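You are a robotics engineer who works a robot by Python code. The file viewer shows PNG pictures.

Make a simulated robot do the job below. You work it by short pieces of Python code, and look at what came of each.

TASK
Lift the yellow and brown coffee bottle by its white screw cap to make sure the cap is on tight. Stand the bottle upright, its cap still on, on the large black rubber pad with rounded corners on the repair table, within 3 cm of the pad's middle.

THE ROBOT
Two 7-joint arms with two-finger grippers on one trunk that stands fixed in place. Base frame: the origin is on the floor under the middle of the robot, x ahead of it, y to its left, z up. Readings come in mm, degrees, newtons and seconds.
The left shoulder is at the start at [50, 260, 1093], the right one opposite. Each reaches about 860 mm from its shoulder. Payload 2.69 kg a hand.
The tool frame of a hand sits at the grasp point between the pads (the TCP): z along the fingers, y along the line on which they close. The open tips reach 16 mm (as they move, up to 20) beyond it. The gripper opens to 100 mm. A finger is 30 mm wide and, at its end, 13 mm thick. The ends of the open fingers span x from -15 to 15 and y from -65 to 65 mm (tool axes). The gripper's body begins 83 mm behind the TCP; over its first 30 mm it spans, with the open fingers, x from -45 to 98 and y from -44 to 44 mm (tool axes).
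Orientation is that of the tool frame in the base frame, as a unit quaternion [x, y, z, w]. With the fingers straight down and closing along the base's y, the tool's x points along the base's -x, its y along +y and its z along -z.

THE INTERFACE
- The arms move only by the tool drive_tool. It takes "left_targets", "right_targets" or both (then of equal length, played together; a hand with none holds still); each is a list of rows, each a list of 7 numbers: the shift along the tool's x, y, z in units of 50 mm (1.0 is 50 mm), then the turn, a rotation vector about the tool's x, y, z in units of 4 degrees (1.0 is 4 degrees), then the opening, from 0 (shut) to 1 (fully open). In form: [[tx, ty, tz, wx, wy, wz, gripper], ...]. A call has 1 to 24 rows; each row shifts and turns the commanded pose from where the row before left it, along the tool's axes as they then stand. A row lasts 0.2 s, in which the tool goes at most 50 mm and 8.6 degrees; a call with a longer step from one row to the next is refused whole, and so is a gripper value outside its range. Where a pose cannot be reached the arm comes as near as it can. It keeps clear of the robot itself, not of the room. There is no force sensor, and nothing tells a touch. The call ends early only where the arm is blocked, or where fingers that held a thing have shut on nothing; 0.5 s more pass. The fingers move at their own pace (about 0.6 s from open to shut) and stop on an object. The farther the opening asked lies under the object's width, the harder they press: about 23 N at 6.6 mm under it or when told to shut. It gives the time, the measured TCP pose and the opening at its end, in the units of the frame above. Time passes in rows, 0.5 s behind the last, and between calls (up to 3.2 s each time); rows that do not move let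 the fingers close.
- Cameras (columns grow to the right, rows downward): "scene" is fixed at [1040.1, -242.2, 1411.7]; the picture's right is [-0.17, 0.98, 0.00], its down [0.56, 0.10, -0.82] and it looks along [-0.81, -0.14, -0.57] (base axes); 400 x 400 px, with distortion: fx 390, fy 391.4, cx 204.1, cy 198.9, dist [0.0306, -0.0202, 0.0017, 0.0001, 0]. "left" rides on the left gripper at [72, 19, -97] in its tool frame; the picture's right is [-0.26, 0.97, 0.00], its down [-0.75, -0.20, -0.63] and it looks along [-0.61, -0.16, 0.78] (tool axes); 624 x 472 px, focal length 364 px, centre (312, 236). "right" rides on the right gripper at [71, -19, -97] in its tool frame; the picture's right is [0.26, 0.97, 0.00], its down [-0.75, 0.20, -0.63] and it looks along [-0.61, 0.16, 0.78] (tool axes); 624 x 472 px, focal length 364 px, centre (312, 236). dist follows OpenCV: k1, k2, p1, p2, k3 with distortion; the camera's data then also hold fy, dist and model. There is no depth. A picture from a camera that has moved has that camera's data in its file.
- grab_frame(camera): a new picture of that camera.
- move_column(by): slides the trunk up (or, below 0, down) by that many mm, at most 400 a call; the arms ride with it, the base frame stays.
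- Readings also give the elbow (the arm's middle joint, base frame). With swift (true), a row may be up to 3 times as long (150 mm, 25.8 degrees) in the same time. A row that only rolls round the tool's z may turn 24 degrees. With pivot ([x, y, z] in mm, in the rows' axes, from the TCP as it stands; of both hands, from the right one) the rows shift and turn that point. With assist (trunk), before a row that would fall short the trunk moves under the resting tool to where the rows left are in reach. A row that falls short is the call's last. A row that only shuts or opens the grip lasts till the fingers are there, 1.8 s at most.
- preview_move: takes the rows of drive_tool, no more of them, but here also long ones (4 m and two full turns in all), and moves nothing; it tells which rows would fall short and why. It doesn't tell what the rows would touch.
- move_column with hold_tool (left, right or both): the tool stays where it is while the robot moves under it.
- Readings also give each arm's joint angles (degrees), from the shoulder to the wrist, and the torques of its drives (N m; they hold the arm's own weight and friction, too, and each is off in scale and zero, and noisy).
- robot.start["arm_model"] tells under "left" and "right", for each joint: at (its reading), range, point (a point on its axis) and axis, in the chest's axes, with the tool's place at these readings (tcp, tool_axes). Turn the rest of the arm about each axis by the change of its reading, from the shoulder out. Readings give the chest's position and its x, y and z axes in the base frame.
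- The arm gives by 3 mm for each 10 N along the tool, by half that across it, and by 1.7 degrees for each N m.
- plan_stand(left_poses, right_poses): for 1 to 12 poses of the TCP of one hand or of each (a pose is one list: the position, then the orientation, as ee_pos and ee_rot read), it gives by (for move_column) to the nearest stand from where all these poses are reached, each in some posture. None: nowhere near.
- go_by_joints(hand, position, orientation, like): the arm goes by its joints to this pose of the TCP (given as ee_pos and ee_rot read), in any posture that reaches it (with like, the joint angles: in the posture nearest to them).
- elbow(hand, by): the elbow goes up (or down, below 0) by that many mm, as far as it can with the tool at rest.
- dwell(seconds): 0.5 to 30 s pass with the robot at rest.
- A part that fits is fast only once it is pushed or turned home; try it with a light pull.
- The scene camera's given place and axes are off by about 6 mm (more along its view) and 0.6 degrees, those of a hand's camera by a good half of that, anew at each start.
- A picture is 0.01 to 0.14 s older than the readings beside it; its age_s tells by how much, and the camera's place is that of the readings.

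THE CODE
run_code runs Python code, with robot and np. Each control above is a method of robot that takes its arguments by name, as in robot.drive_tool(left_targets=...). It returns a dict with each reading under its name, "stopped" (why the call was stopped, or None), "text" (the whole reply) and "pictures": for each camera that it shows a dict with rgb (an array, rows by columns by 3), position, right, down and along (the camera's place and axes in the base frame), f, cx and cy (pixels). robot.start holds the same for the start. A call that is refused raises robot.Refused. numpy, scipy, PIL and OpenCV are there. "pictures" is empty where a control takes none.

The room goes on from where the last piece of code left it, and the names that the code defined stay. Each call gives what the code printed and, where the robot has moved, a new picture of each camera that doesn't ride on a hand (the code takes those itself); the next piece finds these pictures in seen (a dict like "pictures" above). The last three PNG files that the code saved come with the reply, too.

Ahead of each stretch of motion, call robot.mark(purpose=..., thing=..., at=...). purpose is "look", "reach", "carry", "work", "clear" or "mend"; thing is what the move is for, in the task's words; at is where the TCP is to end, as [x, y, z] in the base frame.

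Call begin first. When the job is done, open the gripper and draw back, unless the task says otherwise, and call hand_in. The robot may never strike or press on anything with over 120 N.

Request:
begin()

```text
The code runs in /workdir/runs/start0.
time: 0.0
left_ee_pos: [437.7, -82.3, 1081.3]
left_ee_rot: [-0.002, 1.0, 0.0, 0.001]
left_gripper_width: 99.9
left_joint angles: [117.0, -3.3, -90.7, 71.2, -63.6, 96.4, -104.1]
left_joint torques: [15.35, 1.6, 6.66, -2.77, 0.09, -0.13, -0.05]
left_elbow: [341.2, 222.0, 1241.6]
right_ee_pos: [339.7, -438.8, 1056.7]
right_ee_rot: [0.0, 1.0, 0.0, 0.0]
right_gripper_width: 100.2
right_joint angles: [11.0, 123.6, -1.3, 115.6, 124.5, -85.4, 20.5]
right_joint torques: [6.48, 6.69, 6.9, -4.66, -0.01, -0.14, 0.03]
right_elbow: [36.1, -533.6, 1277.3]
trunk travel left (down, up): [-151.0, 172.0]
chest position: [-1.2, -0.8, 1093.5]
chest axes: [[1.0, 0.0002, 0.0], [-0.0002, 1.0, 0.0], [0.0, 0.0, 1.0]]
at 0 s; pictures: scene
```

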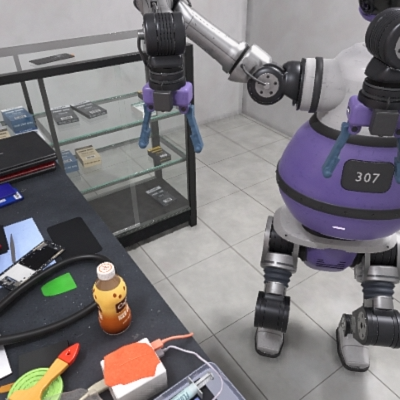

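```python
from PIL import Image
import cv2
print(robot.start.keys())
print(robot.start['arm_model'])
def save(p,name,scale=1,crop=None):
    im=Image.fromarray(p['rgb'].astype(np.uint8))
    if crop: im=im.crop(crop)
    if scale!=1: im=im.resize((int(im.width*scale),int(im.height*scale)),Image.LANCZOS)
    im.save(name)
P={}
for c in ['scene','left','right']:
    r=robot.grab_frame(camera=c)
    P[c]=r['pictures'][c]
    print({k:v for k,v in P[c].items() if k!='rgb'})
save(P['scene'],'scene.png',2.5)
save(P['left'],'left.png',1.5)
save(P['right'],'right.png',1.5)
```

```text
dict_keys(['stopped', 'text', 'time', 'left_ee_pos', 'left_ee_rot', 'left_gripper_width', 'left_joint angles', 'left_joint torques', 'left_elbow', 'right_ee_pos', 'right_ee_rot', 'right_gripper_width', 'right_joint angles', 'right_joint torques', 'right_elbow', 'trunk travel left (down, up)', 'chest position', 'chest axes', 'pictures', 'arm_model'])
{'left': {'at': [117.04, -3.28, -90.69, 71.19, -63.63, 96.4, -104.13], 'range': [[-66.0, 170.0], [-23.0, 147.0], [-147.0, 147.0], [2.0, 144.0], [-164.0, 164.0], [-115.0, 115.0], [-172.0, 172.0]], 'point': [[50.0, 191.4, 0.0], [50.0, 260.0, 0.0], [138.0, 254.3, 44.9], [342.5, 221.2, 149.0], [384.6, 127.9, 169.3], [437.7, -81.8, 193.6], [437.7, -81.8, 138.6]], 'axis': [[0.0, -1.0, 0.0], [-0.4546, 0.0, 0.8907], [-0.8892, 0.0572, -0.4539], [0.4552, 0.0121, -0.8903], [-0.2438, 0.9634, -0.1116], [0.9694, 0.2453, 0.0002], [-0.0002, 0.0001, 1.0]], 'slides': [False, False, False, False, False, False, False], 'tcp': [437.7, -81.8, -11.4], 'tool_axes': [[-1.0, -0.0012, -0.0002], [-0.0012, 1.0, -0.0001], [0.0002, -0.0001, -1.0]]}, 'right': {'at': [11.05, 123.61, -1.3, 115.65, 124.5, -85.44, 20.5], 'range': [[-66.0, 170.0], [-23.0, 147.0], [-147.0, 147.0], [2.0, 144.0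], [-164.0, 164.0], [-115.0, 115.0], [-172.0, 172.0]], 'point': [[50.0, -191.4, 0.0], [50.0, -260.0, 0.0], [39.5, -342.5, 53.8], [34.7, -535.1, 182.7], [136.9, -514.5, 185.9], [340.1, -438.5, 168.7], [340.1, -438.5, 113.7]], 'axis': [[0.0, -1.0, 0.0], [-0.9815, 0.0, -0.1916], [-0.106, -0.8329, 0.5432], [-0.1372, 0.5533, 0.8216], [0.9337, 0.3491, -0.0792], [0.3502, -0.9367, -0.0001], [0.0002, 0.0002, -1.0]], 'slides': [False, False, False, False, False, False, False], 'tcp': [340.2, -438.5, -36.3], 'tool_axes': [[-1.0, -0.0001, -0.0002], [-0.0001, 1.0, 0.0002], [0.0002, 0.0002, -1.0]]}}
{'position': array([1040.1, -242.2, 1411.7]), 'right': array([-0.175 ,  0.9846,  0.    ]), 'down': array([ 0.5621,  0.0999, -0.821 ]), 'along': array([-0.8083, -0.1437, -0.5709]), 'f': 390.0, 'cx': 204.1, 'cy': 198.9, 'fy': 391.4, 'dist': array([ 0.0306, -0.0202,  0.0017,  0.0001,  0.    ]), 'model': 'radial', 'age_s': 0.129}
{'position': array([ 364.6,  -64.5, 1177.6]), 'right': array([2.569e-01, 9.664e-01, 4.000e-04]), 'down': array([ 0.7495, -0.1995,  0.6311]), 'along': array([ 0.6101, -0.1619, -0.7756]), 'f': 363.9, 'cx': 312.0, 'cy': 236.0, 'age_s': 0.129}
{'position': array([ 268.6, -456.5, 1152.6]), 'right': array([-2.590e-01,  9.659e-01, -1.000e-04]), 'down': array([0.7504, 0.2012, 0.6297]), 'along': array([ 0.6082,  0.1629, -0.7769]), 'f': 363.9, 'cx': 312.0, 'cy': 236.0, 'age_s': 0.119}
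at 0 s; pictures: scene.png, left.png, right.png
```

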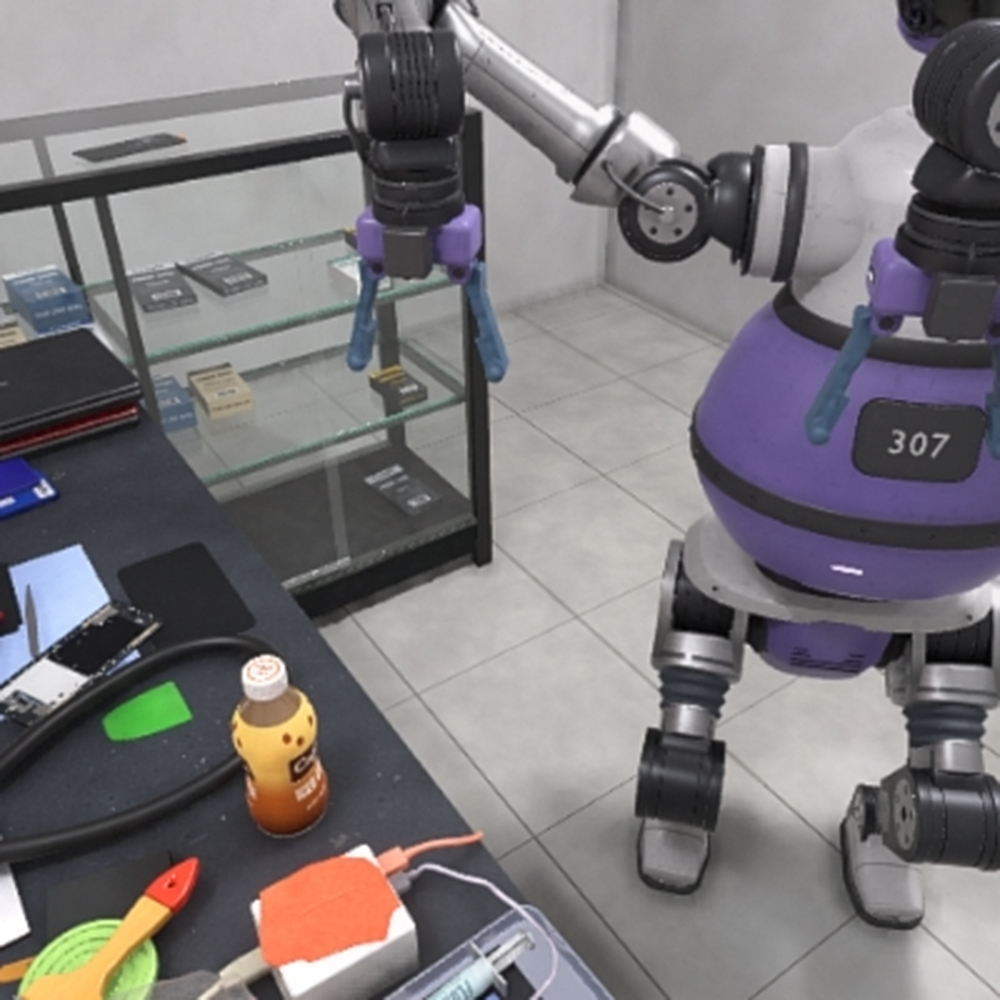

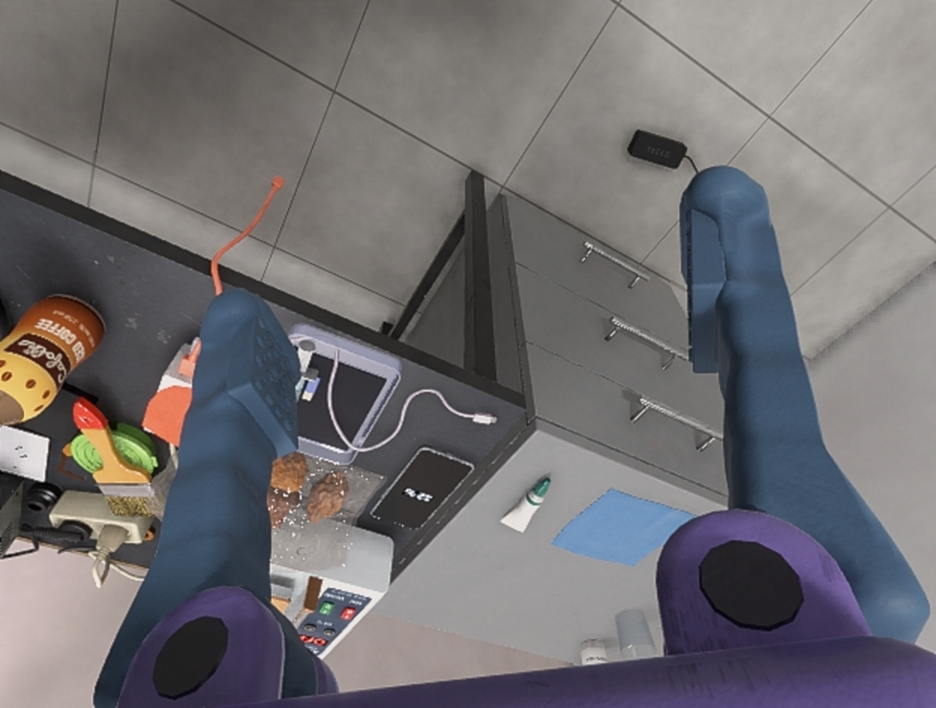

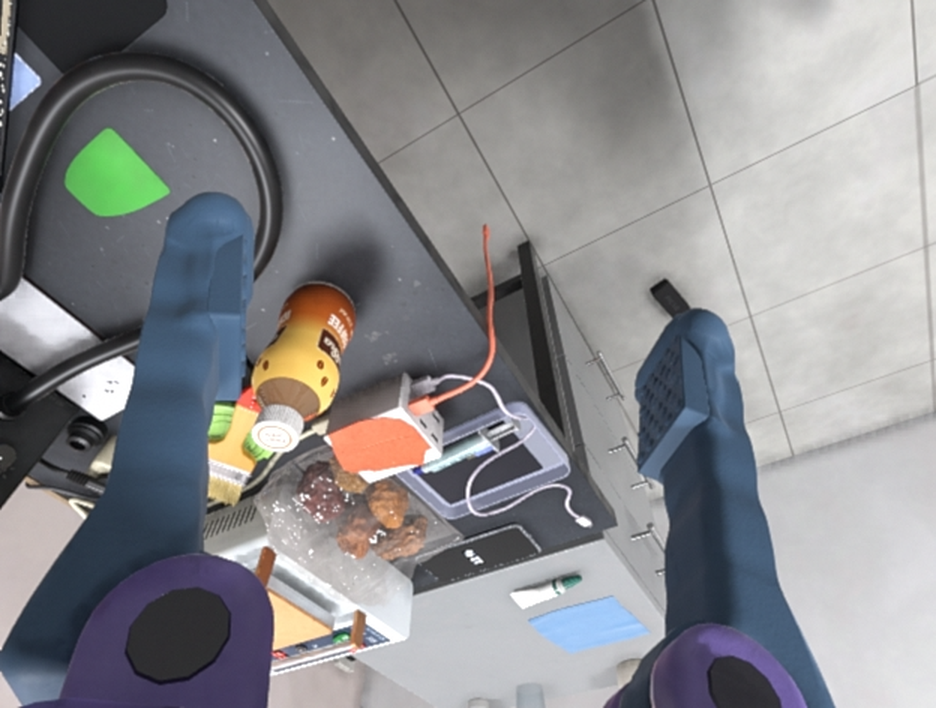

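```python
save(P['scene'],'a.png',7,(30,200,160,345))
save(P['right'],'b.png',6,(140,170,270,320))
save(P['right'],'c.png',5,(0,0,200,160))
```

```text
at 0 s; pictures: a.png, b.png, c.png
```

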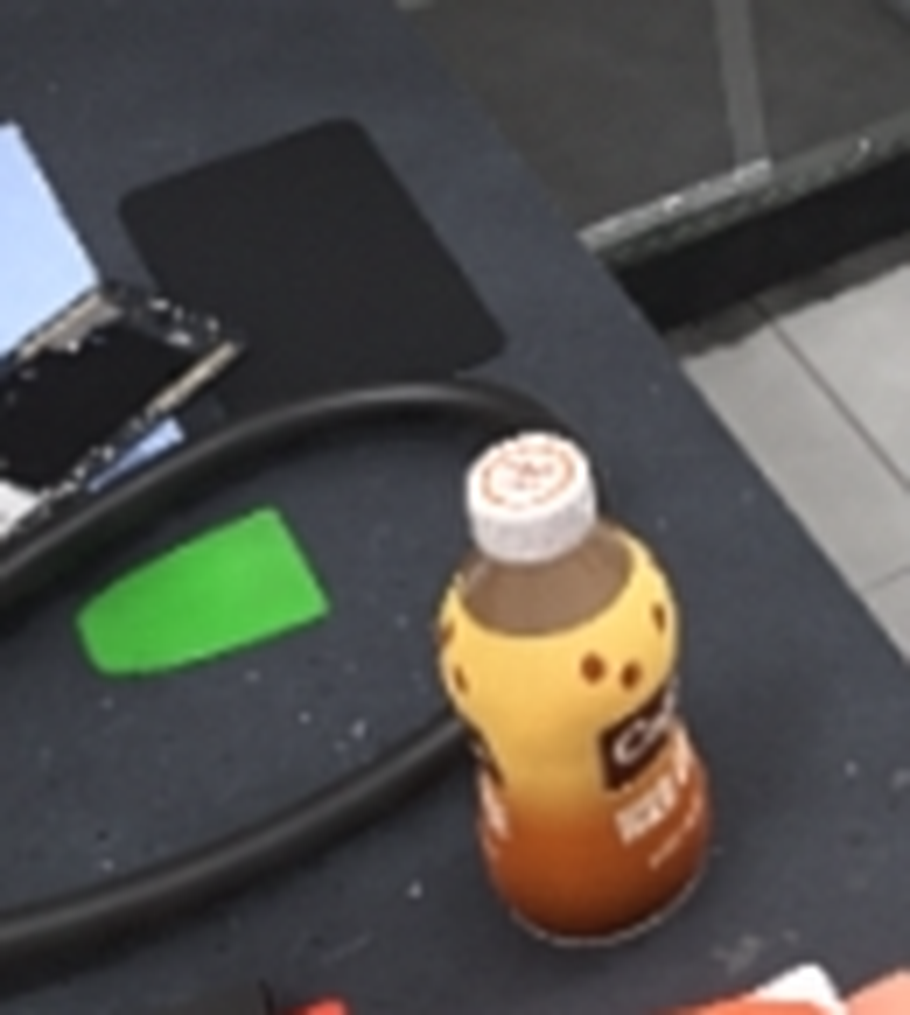

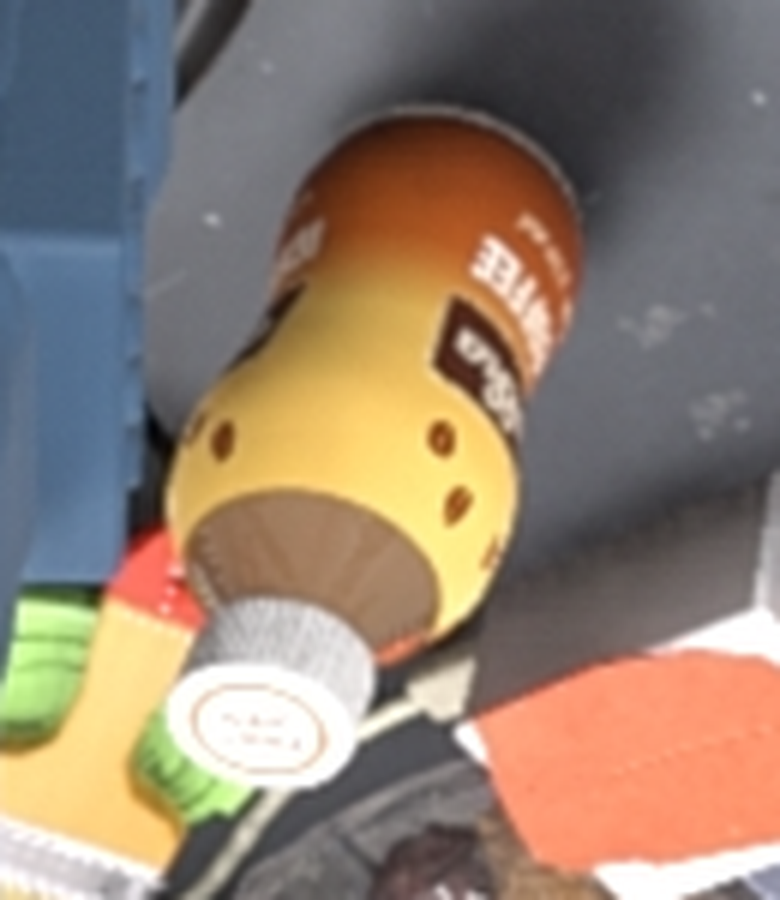

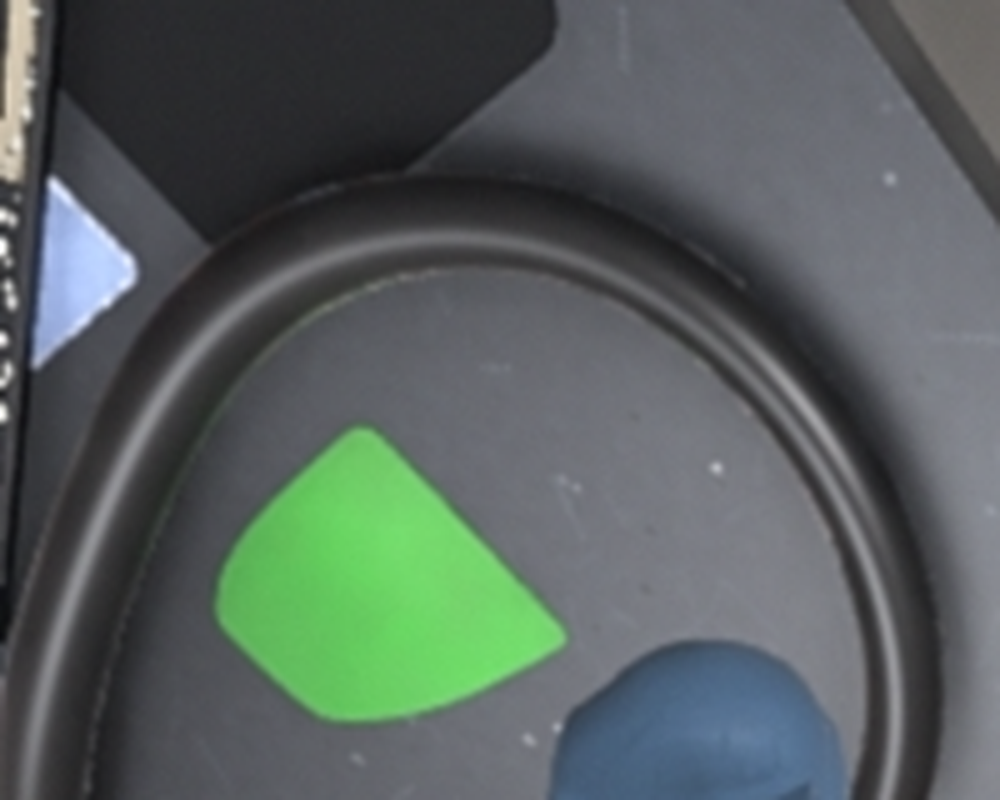

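```python
def ray(p,u,v):
    # u,v continuous image coords (pixel edges at integers)
    fy=p.get('fy',p['f'])
    if 'dist' in p:
        K=np.array([[p['f'],0,p['cx']],[0,fy,p['cy']],[0,0,1]])
        x,y=cv2.undistortPoints(np.array([[[u,v]]],float),K,np.array(p['dist'])).ravel()
    else:
        x,y=(u-p['cx'])/p['f'],(v-p['cy'])/fy
    d=x*np.array(p['right'])+y*np.array(p['down'])+np.array(p['along'])
    return np.array(p['position'],float),d/np.linalg.norm(d)
def tri(*rs):
    A=np.zeros((3,3));b=np.zeros(3)
    for o,d in rs:
        M=np.eye(3)-np.outer(d,d);A+=M;b+=M@o
    X=np.linalg.solve(A,b)
    return X.round(1),[round(float(np.linalg.norm(np.cross(X-o,d))),1) for o,d in rs]
def onz(p,u,v,z):
    o,d=ray(p,u,v);return (o+d*(z-o[2])/d[2]).round(1)
def proj(p,X):
    X=np.atleast_2d(np.array(X,float))-np.array(p['position'])
    R=np.array([p['right'],p['down'],p['along']])
    c=X@R.T
    K=np.array([[p['f'],0,p['cx']],[0,p.get('fy',p['f']),p['cy']],[0,0,1]])
    return cv2.projectPoints(c,np.zeros(3),np.zeros(3),K,np.array(p.get('dist',np.zeros(5)),float))[0].reshape(-1,2)
S,Rr,L=P['scene'],P['right'],P['left']
sa=lambda x,y:(30+x/7,200+y/7)
rb=lambda x,y:(140+x/6,170+y/6)
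rc=lambda x,y:(x/5,y/5)
print('cap',tri(ray(S,*sa(528,474)),ray(Rr,*rb(260,727))))
print('g1',tri(ray(S,*sa(273,508)),ray(Rr,*rc(363,425))))
print('g2',tri(ray(S,*sa(329,611)),ray(Rr,*rc(570,640))))
print('pad',tri(ray(S,*sa(505,345)),ray(Rr,*rc(556,38))))
print('blue',tri(ray(S,*sa(183,437)),ray(Rr,*rc(138,272))))
print('speck',tri(ray(S,*sa(414,889)),ray(Rr,*rb(211,219))))
print('cable',tri(ray(S,482/2.5,835/2.5),ray(Rr,486/1.5,229/1.5),ray(L,279/1.5,180/1.5)))
```

```text
cap (array([ 566. , -509.8,  903. ]), [0.9, 0.9])
g1 (array([ 450.1, -670.7,  747.7]), [2.4, 2.4])
g2 (array([ 489.3, -632. ,  747.3]), [1.9, 1.9])
pad (array([ 364.2, -624. ,  750.6]), [2.5, 2.5])
blue (array([ 428.7, -710.7,  751.9]), [0.1, 0.1])
speck (array([ 584. , -561.1,  746.8]), [1.5, 1.5])
cable (array([ 510.2, -349.9,  631.6]), [28.0, 22.3, 42.9])
at 0 s; pictures: none, as the robot has not moved
```

```python
for n,xy in dict(a=(110,197),b=(352,110),c=(514,350)).items(): print(n,onz(S,*sa(*xy),751))
print([onz(Rr,*rc(*xy),751) for xy in [(62,90),(210,243),(410,168),(550,52),(556,5)]])
print('cap edges',onz(S,*sa(465,485),903),onz(S,*sa(591,463),903),onz(Rr,*rb(167,708),903),onz(Rr,*rb(356,742),903))
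def ortho(p,z,x0,x1,y0,y1,s=2):
    xs=np.arange(x1,x0,-1/s);ys=np.arange(y1,y0,-1/s)
    X,Y=np.meshgrid(xs,ys,indexing='ij')
    uv=proj(p,np.c_[X.ravel(),Y.ravel(),np.full(X.size,z)]).reshape(*X.shape,2).astype(np.float32)
    im=cv2.remap(p['rgb'].astype(np.uint8),uv[...,0]-.5,uv[...,1]-.5,cv2.INTER_CUBIC)
    im=(255*(im/255)**0.7).astype(np.uint8)
    for x in range(int(np.ceil(x0/50))*50,int(x1),50):
        r=int((x1-x)*s);cv2.line(im,(0,r),(12,r),(255,255,0));cv2.putText(im,str(x),(14,r+4),0,.45,(255,255,0))
        for y in range(int(np.ceil(y0/50))*50,int(y1),50): cv2.circle(im,(int((y1-y)*s),r),1,(255,255,0),-1)
    for y in range(int(np.ceil(y0/50))*50,int(y1),50):
        c=int((y1-y)*s);cv2.line(im,(c,0),(c,12),(255,255,0));cv2.putText(im,str(y),(c-20,26),0,.45,(255,255,0))
    return im
Image.fromarray(ortho(S,750,150,800,-1200,-250,1.2)).save('a.png')
save(S,'b.png',5,(0,110,140,260))
save(S,'c.png',6,(0,280,170,400))
```

```text
a [ 312.2 -801.   751. ]
b [ 245.3 -734.1  751. ]
c [ 367.2 -616.7  751. ]
[array([ 398. , -718.5,  751. ]), array([ 419.6, -696.3,  751. ]), array([ 394.9, -655.9,  751. ]), array([ 367.3, -627.8,  751. ]), array([ 359. , -626.2,  751. ])]
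cap edges [ 572.7 -523.3  903. ] [ 559.6 -494.1  903. ] [ 565.9 -525.9  903. ] [ 566.2 -494.9  903. ]
at 0 s; pictures: a.png, b.png, c.png
```

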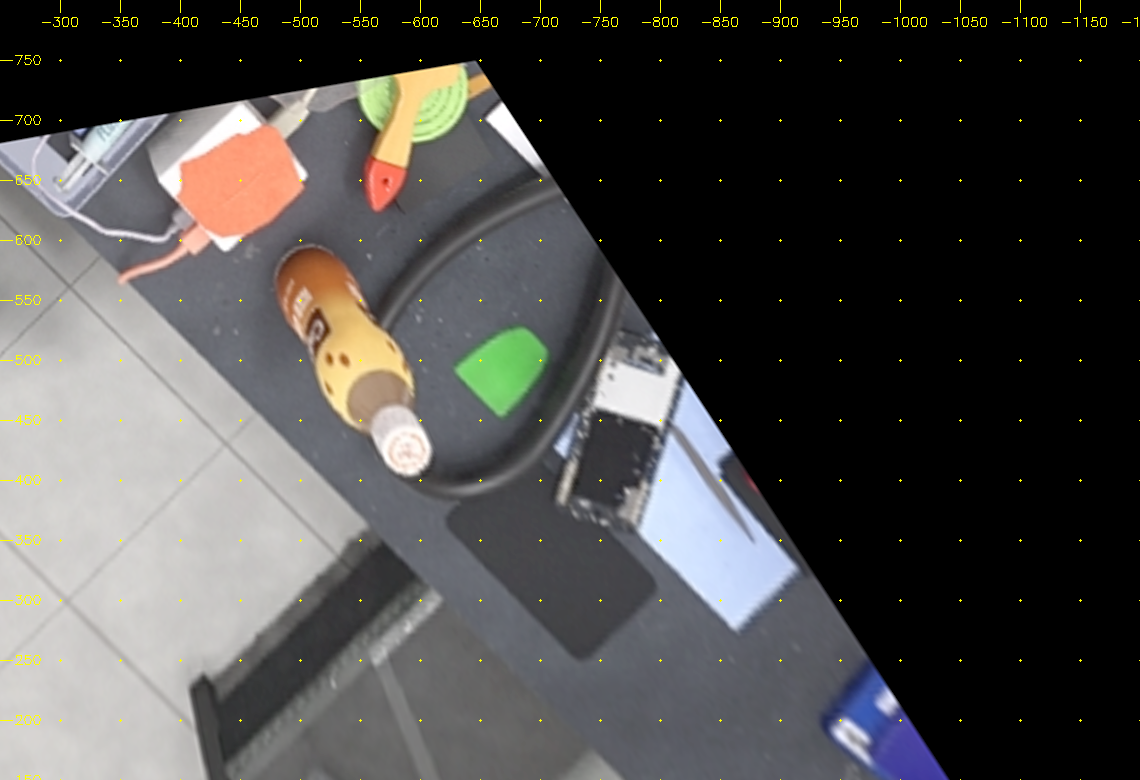

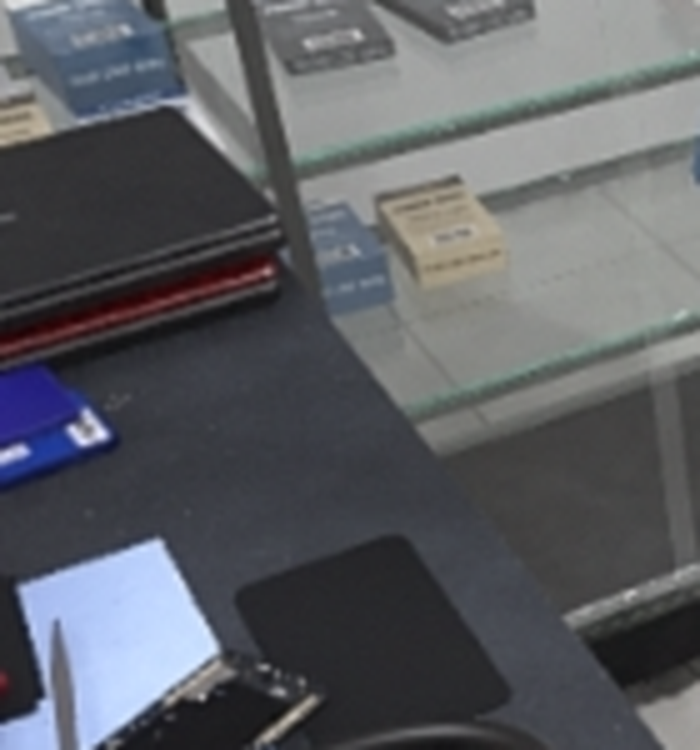

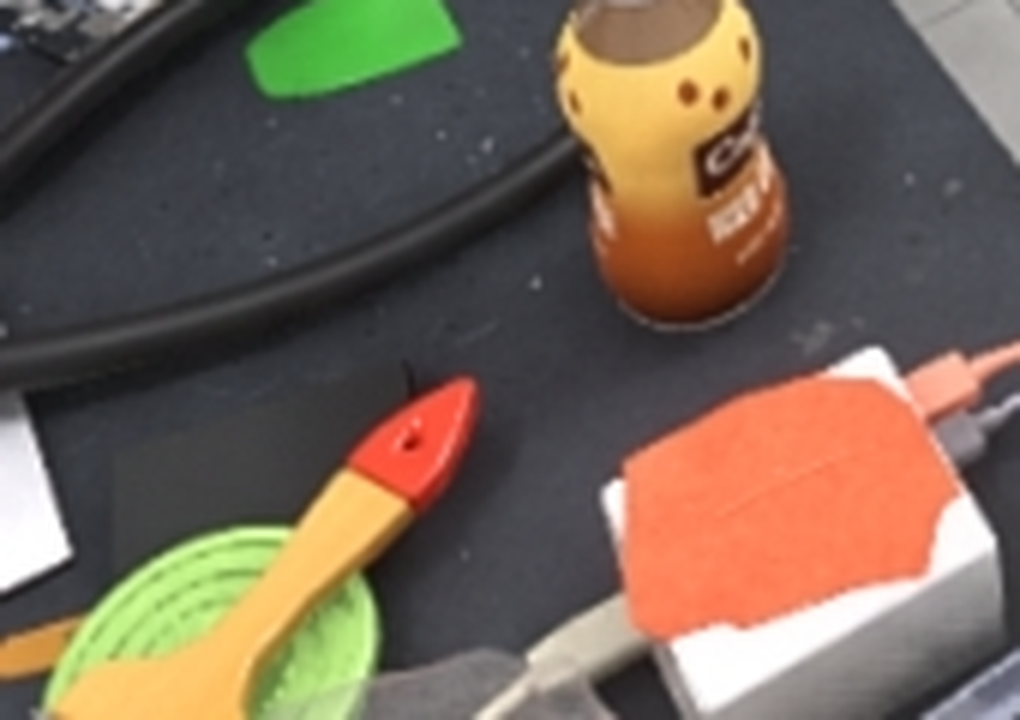

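```python
from scipy.spatial.transform import Rotation as Rot
cur=robot.start
DOWN=Rot.from_quat([0,1,0,0])
def rows_from(pts,grips,R=DOWN):
    pts=np.array(pts,float);d=np.diff(pts,axis=0)
    return [[*(R.inv().apply(x)/50).tolist(),0,0,0,float(g)] for x,g in zip(d,grips)]
def ease(n):
    t=np.linspace(0,1,n+1);return t*t*(3-2*t)
def line(p0,p1,n,g0,g1):
    s=ease(n);p0=np.array(p0,float);p1=np.array(p1,float)
    return rows_from(p0+s[:,None]*(p1-p0),(g0+s*(g1-g0))[1:])
def show(r):
    for k in ['stopped','time','right_ee_pos','right_ee_rot','right_gripper_width','right_joint angles','right_joint torques','right_elbow','chest position']: print(k,r.get(k))
cmd=np.array([340.0,-438.8,1057.0])
pre=np.array([566,-510,955.])
rows=line(cmd,pre,9,1,.65)
pv=robot.preview_move(right_targets=rows+rows_from([pre,[566,-510,903],[566,-510,980],[340,-709,980],[340,-709,903],[340,-709,1020]],[.65]*5))
print(pv['text'])
```

```text
every row is in reach
at 0 s; pictures: scene
```

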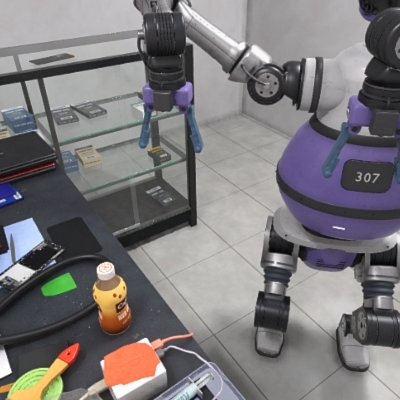

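```python
robot.mark(purpose="reach",thing="white screw cap of the coffee bottle",at=[566,-510,903])
r=robot.drive_tool(right_targets=rows);show(r);cmd=pre.copy()
R1=robot.grab_frame(camera='right')['pictures']['right']
S1=robot.grab_frame(camera='scene')['pictures']['scene']
print({k:v for k,v in R1.items() if k!='rgb'})
print(proj(R1,[[566,-510,903]]))
save(R1,'a.png',2)
save(S1,'b.png',5,(10,140,190,345))
```

```text
stopped None
time 2.3
right_ee_pos [567.1, -508.8, 955.3]
right_ee_rot [0.0, 1.0, 0.002, -0.002]
right_gripper_width 66.6
right_joint angles [-52.6, 136.8, 26.0, 61.4, 131.9, -75.5, -2.9]
right_joint torques [19.14, 4.0, 5.38, -5.07, -0.14, -0.03, 0.1]
right_elbow [257.7, -483.2, 1227.7]
chest position [-1.2, -0.8, 1093.5]
{'position': array([ 496.4, -527.9, 1051.3]), 'right': array([-0.2572,  0.9663,  0.0061]), 'down': array([0.7538, 0.1967, 0.6269]), 'along': array([ 0.6046,  0.1658, -0.779 ]), 'f': 363.9, 'cx': 312.0, 'cy': 236.0, 'age_s': 0.115}
[[308.58027504 152.18535084]]
at 2 s; pictures: scene, a.png, b.png
```

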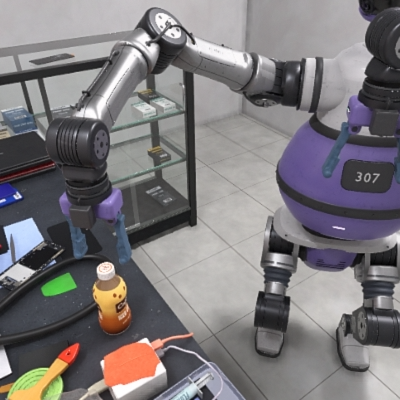

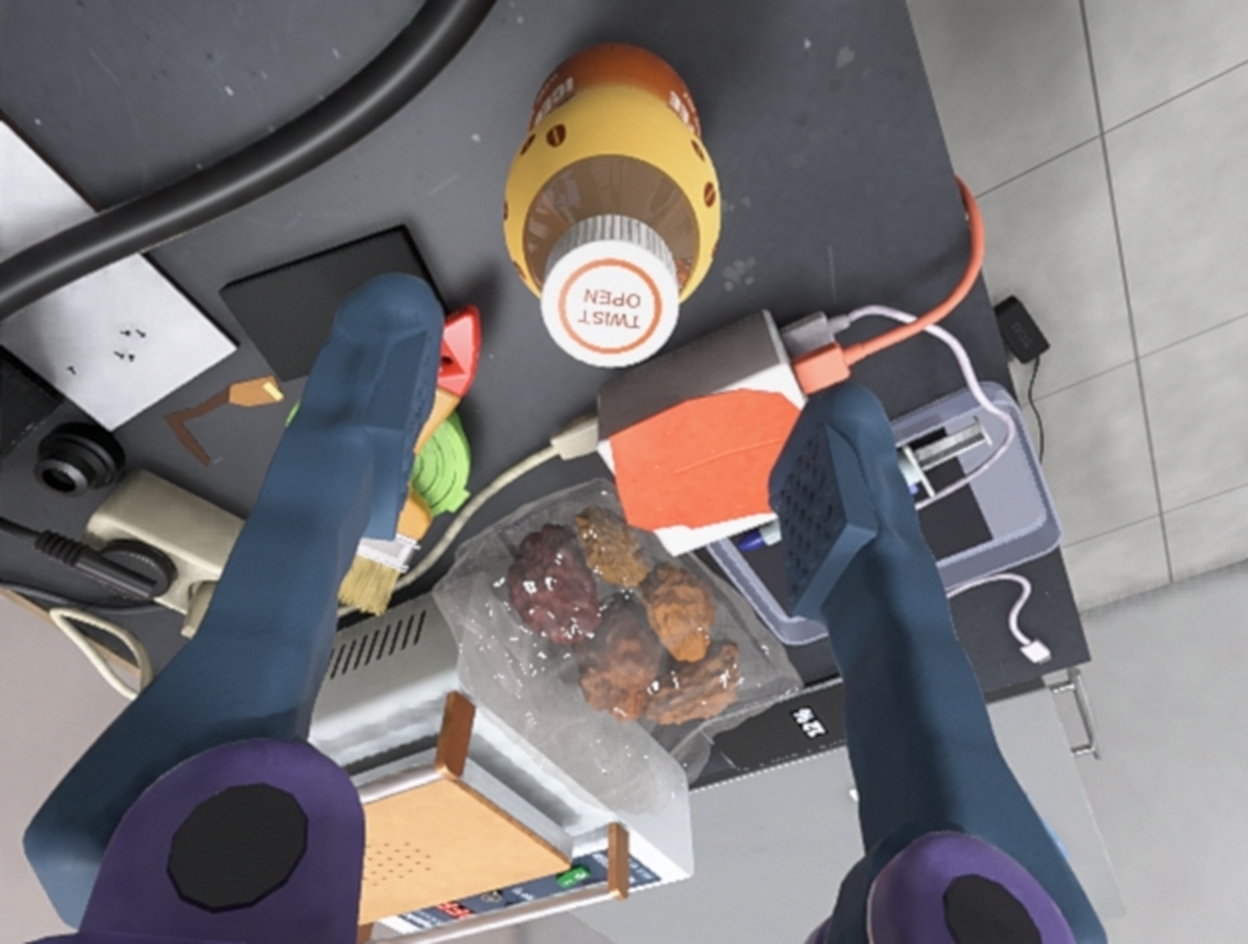

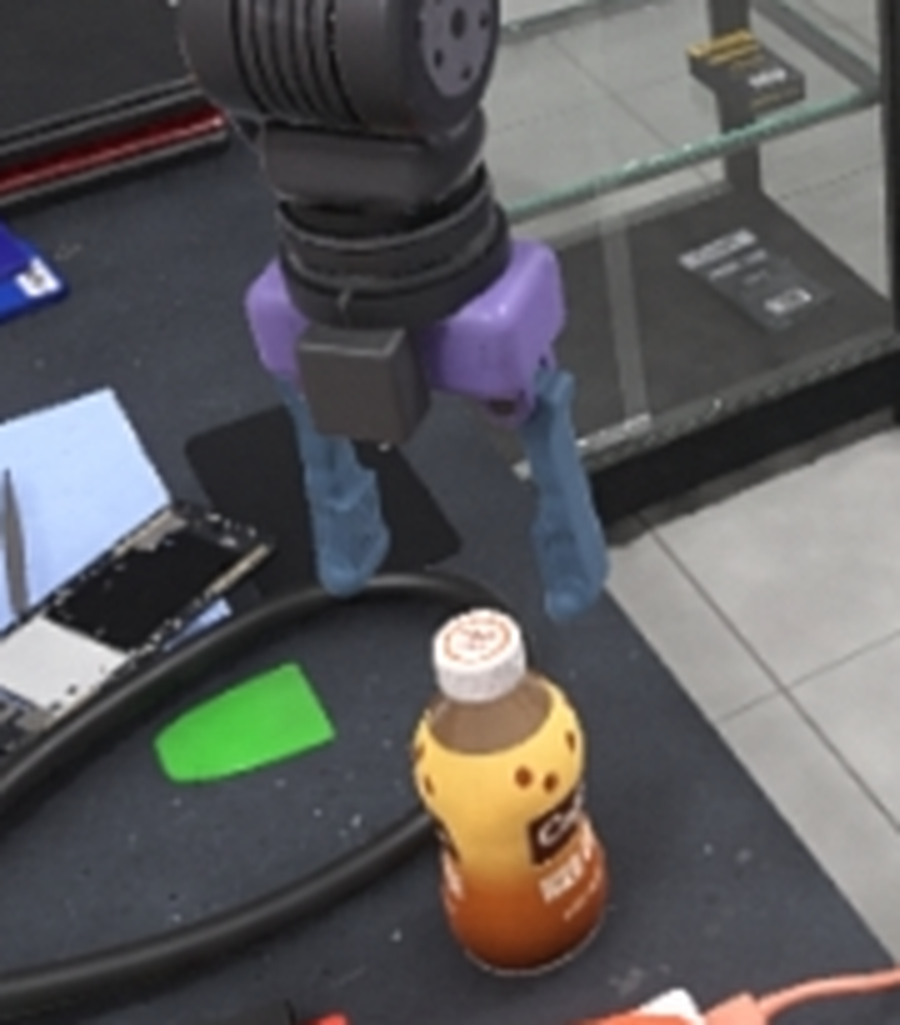

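```python
print(tri(ray(R1,610/2,306/2),ray(Rr,*rb(260,727))))
print(tri(ray(R1,610/2,306/2),ray(Rr,*rb(260,727)),ray(S,*sa(528,474))))
print(tri(ray(R1,610/2,306/2),ray(S,*sa(528,474))))
for z in (901,903,905):
    e=[onz(R1,u/2,v/2,z) for u,v in [(541,303),(680,305),(611,240),(610,367)]]
    print(z,e,np.linalg.norm(e[0]-e[1]),np.linalg.norm(e[2]-e[3]))
save(R1,'a.png',6,(235,10,380,200))
# cap's lower edge on the near side
o,d=ray(R1,611/2,215/2)
for z in range(880,894,2):
    X=o+d*(z-o[2])/d[2];print(z,np.linalg.norm(X[:2]-[566.6,-511.4]).round(1))
# finger tips in tool frame
Rt=Rot.from_quat(r['right_ee_rot']);pt=np.array(r['right_ee_pos'])
im=cv2.resize(R1['rgb'].astype(np.uint8),None,fx=2,fy=2,interpolation=cv2.INTER_CUBIC)
for sy in(-1,1):
    for x in(-15,0,15):
        for z in(-20,-10,0,10,19):
            u,v=proj(R1,pt+Rt.apply([x,sy*33.3,z]))[0]*2
            cv2.circle(im,(int(u),int(v)),2,(255,0,0) if z==0 else (255,255,0),-1)
Image.fromarray(im[200:700,250:1000]).resize((1500,1000)).save('b.png')
print(tri(ray(R1,738/2,270/2),ray(Rr,*rb(722,415))))
```

```text
(array([ 567.3, -511.1,  902.3]), [0.3, 0.3])
(array([ 566.4, -510.4,  902.9]), [1.1, 0.4, 1.5])
(array([ 566.3, -510.2,  902.7]), [1.3, 1.3])
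901 [array([ 570.9, -526.3,  901. ]), array([ 563.5, -496.1,  901. ]), array([ 553. , -514.7,  901. ]), array([ 583. , -507.4,  901. ])] 31.093407661431957 30.8753947343188
903 [array([ 570. , -526.3,  903. ]), array([ 562.6, -496.5,  903. ]), array([ 552.3, -514.9,  903. ]), array([ 581.8, -507.6,  903. ])] 30.70504844484042 30.38980092070363
905 [array([ 569. , -526.3,  905. ]), array([ 561.7, -497. ,  905. ]), array([ 551.5, -515.1,  905. ]), array([ 580.7, -507.9,  905. ])] 30.195695057408376 30.07457397869508
880 11.8
882 12.5
884 13.3
886 14.0
888 14.7
890 15.4
892 16.1
(array([ 610.6, -442.9,  746.7]), [1.1, 1.1])
at 2 s; pictures: a.png, b.png
```

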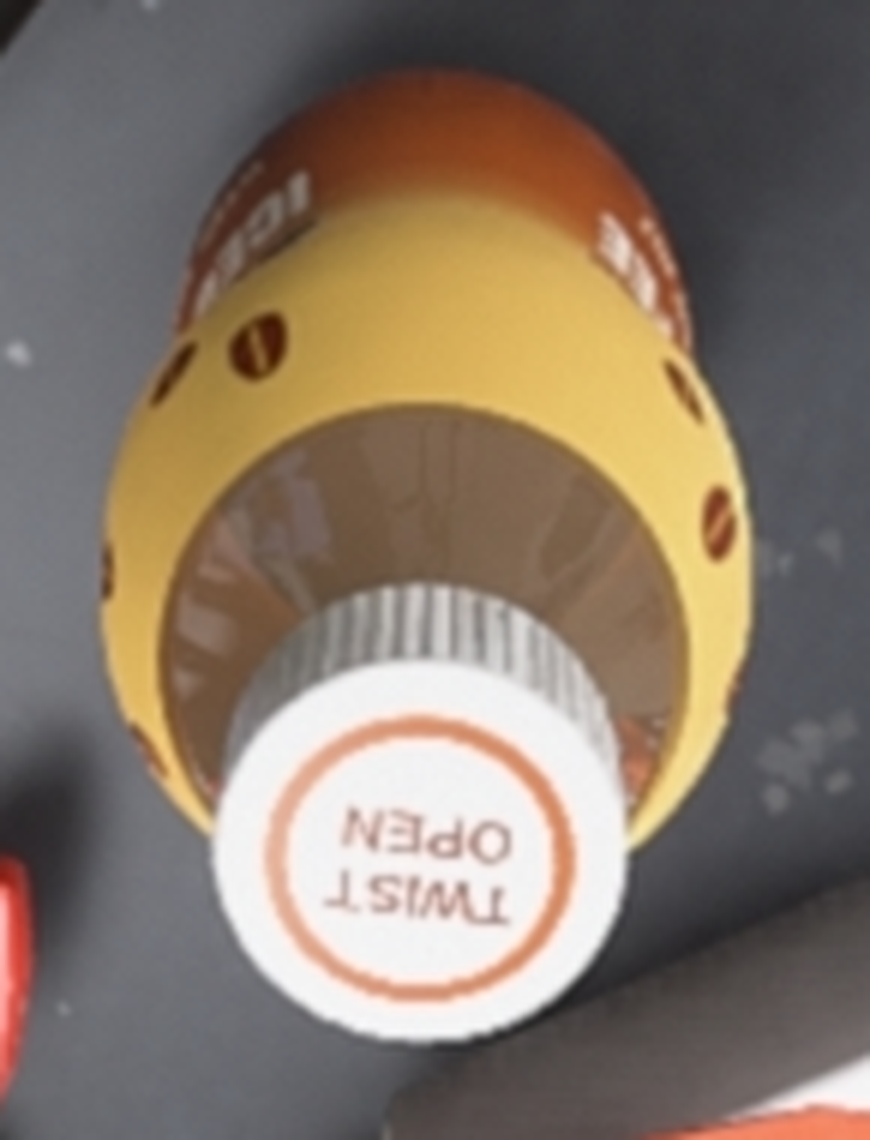

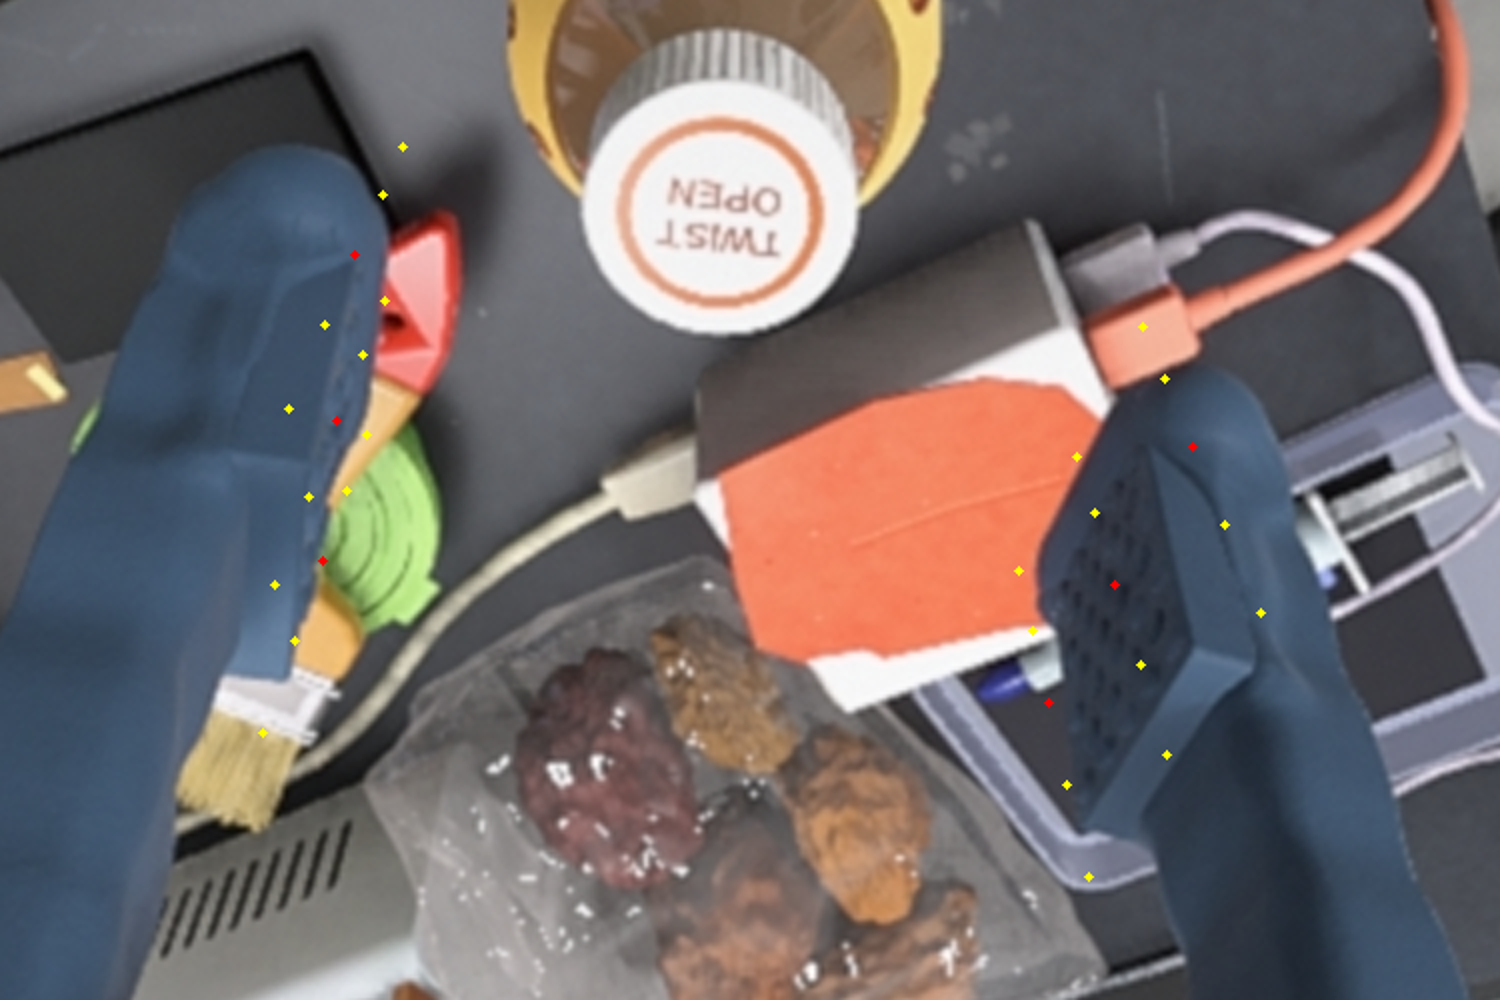

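```python
tgt=cmd+np.array([567,-510.9,901])-np.array(r['right_ee_pos'])
rows=line(cmd,tgt,4,.65,.5)+[[0,0,0,0,0,0,.5],[0,0,0,0,0,0,0]]
r=robot.drive_tool(right_targets=rows);show(r);cmd=tgt.copy();rg=r
R2=robot.grab_frame(camera='right')['pictures']['right']
S2=robot.grab_frame(camera='scene')['pictures']['scene']
save(R2,'a.png',2)
save(S2,'b.png',7,(30,200,160,345))
```

```text
stopped None
time 4.1
right_ee_pos [566.1, -510.5, 900.0]
right_ee_rot [0.0, 1.0, 0.0, 0.0]
right_gripper_width 29.3
right_joint angles [-57.1, 136.3, 24.6, 63.3, 132.0, -68.5, -2.6]
right_joint torques [18.53, 3.94, 5.4, -5.65, -0.07, -0.18, 0.02]
right_elbow [264.2, -480.8, 1212.0]
chest position [-1.1, -0.8, 1093.4]
at 4 s; pictures: scene, a.png, b.png
```

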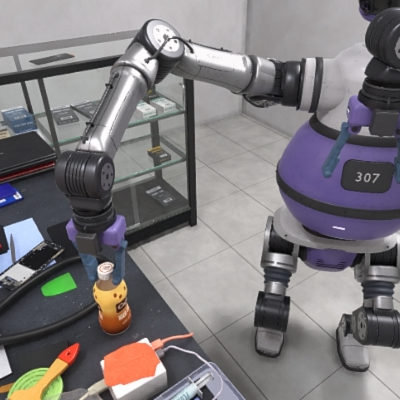

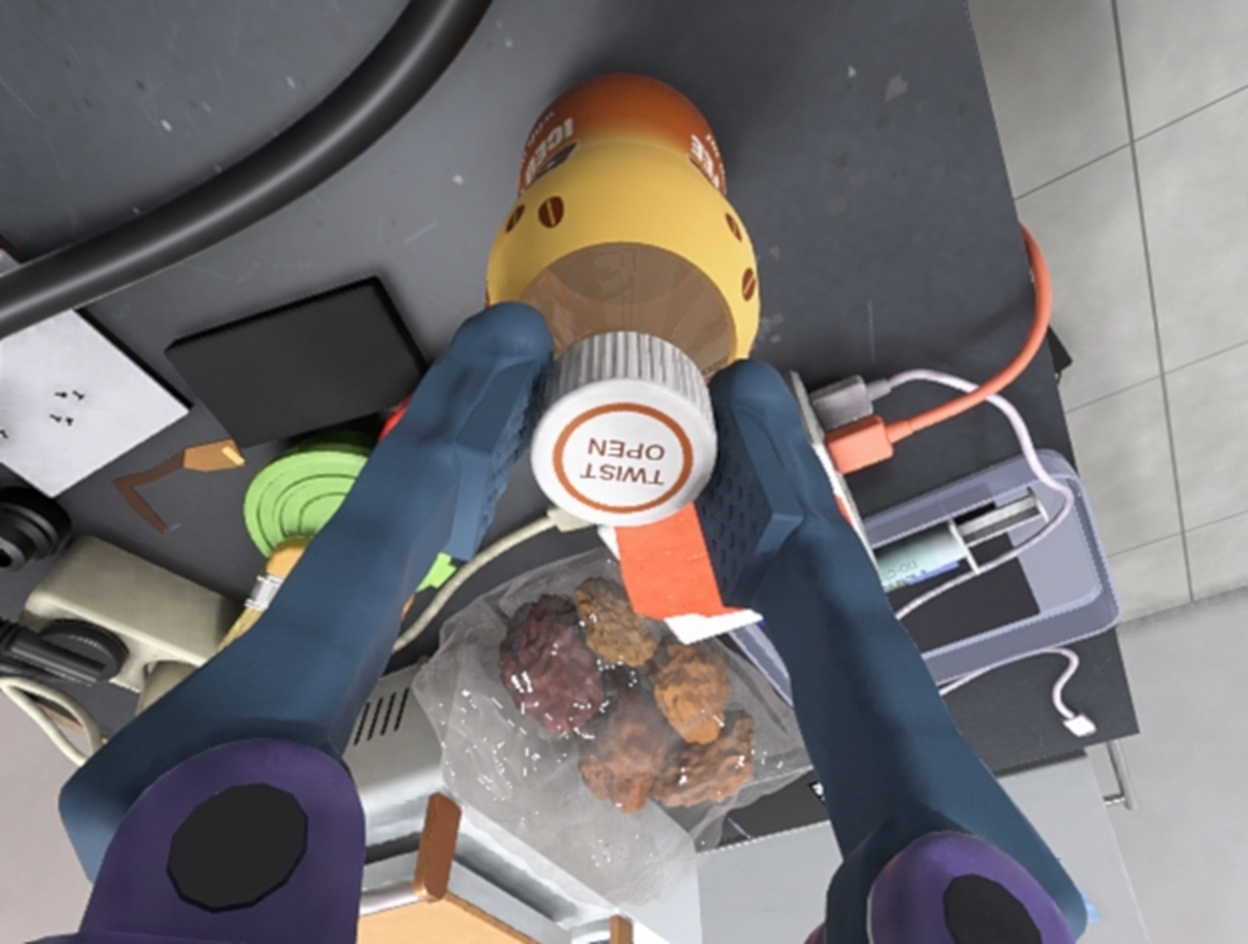

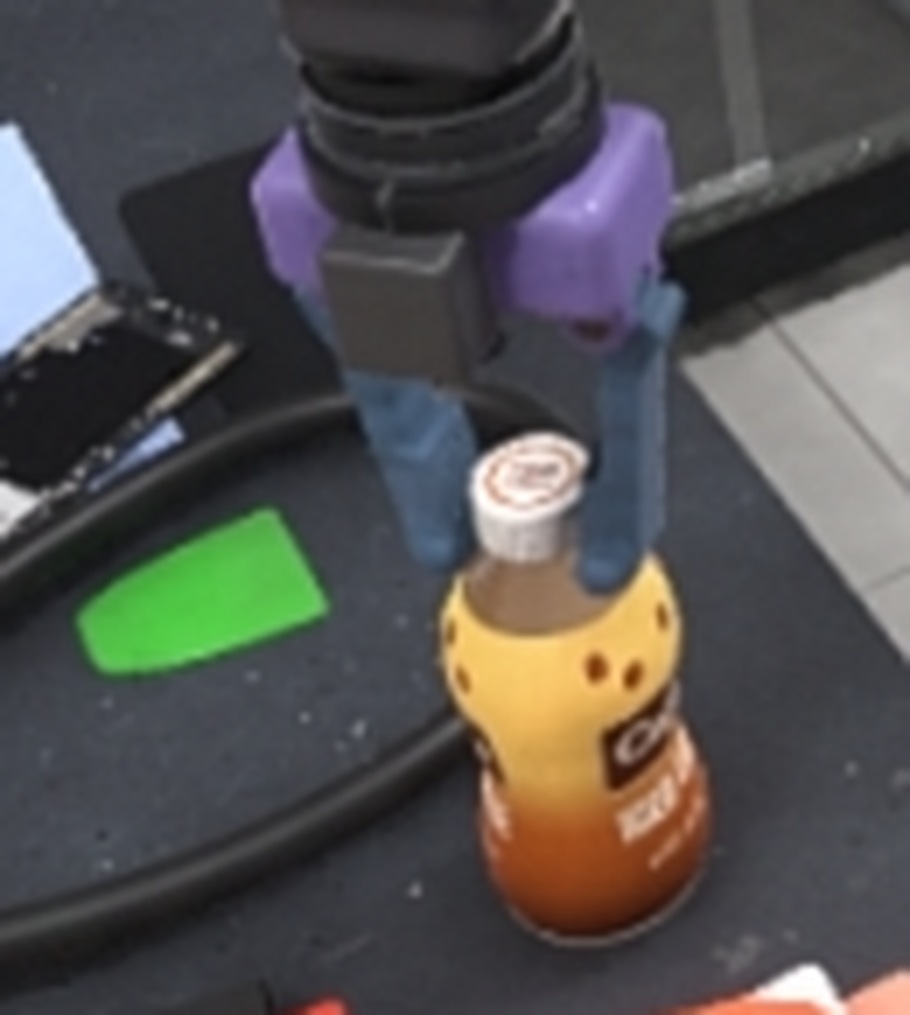

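```python
tgt=cmd+[0,0,30]
robot.mark(purpose="carry",thing="coffee bottle, lifted by its white screw cap",at=[566,-510,930])
r=robot.drive_tool(right_targets=line(cmd,tgt,4,0,0));show(r);cmd=tgt.copy()
R3=robot.grab_frame(camera='right')['pictures']['right']
S3=robot.grab_frame(camera='scene')['pictures']['scene']
save(R3,'a.png',2)
save(S3,'b.png',7,(30,200,160,345))
# hose height: scene centre line against start picture of the right camera
hs=np.array([(0,590),(100,520),(200,460),(300,420),(400,405),(480,412),(540,435)],float)
hr=np.array([(50,700),(120,470),(220,320),(330,250),(470,225),(620,250),(760,340),(860,480),(905,650)],float)
def dens(a,n=150):
    t=np.linspace(0,len(a)-1,n);return np.c_[np.interp(t,range(len(a)),a[:,0]),np.interp(t,range(len(a)),a[:,1])]
for q in hs:
    c=[tri(ray(S,*sa(*q)),ray(Rr,*rc(*w))) for w in dens(hr)]
    c=[x for x in c if 735<x[0][2]<850]
    if c: print(min(c,key=lambda x:x[1][0]))
```

```text
stopped None
time 5.2
right_ee_pos [568.1, -510.8, 929.2]
right_ee_rot [-0.001, 1.0, -0.001, 0.0]
right_gripper_width 28.5
right_joint angles [-54.2, 136.4, 24.9, 62.7, 131.9, -71.8, -2.7]
right_joint torques [19.09, 3.73, 5.53, -5.61, -0.06, -0.22, 0.01]
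right_elbow [260.7, -482.3, 1224.1]
chest position [-1.1, -0.9, 1093.4]
(array([ 501.1, -736.6,  749.6]), [0.1, 0.1])
(array([ 468. , -720.1,  750.5]), [0.2, 0.2])
(array([ 438.5, -699.3,  752.4]), [0.0, 0.0])
(array([ 415.7, -674.1,  753.5]), [0.1, 0.1])
(array([ 402. , -644. ,  752.5]), [0.1, 0.1])
(array([ 399.9, -615.6,  751.8]), [0.2, 0.2])
(array([ 408.6, -590.2,  753.5]), [0.0, 0.0])
at 5 s; pictures: scene, a.png, b.png
```

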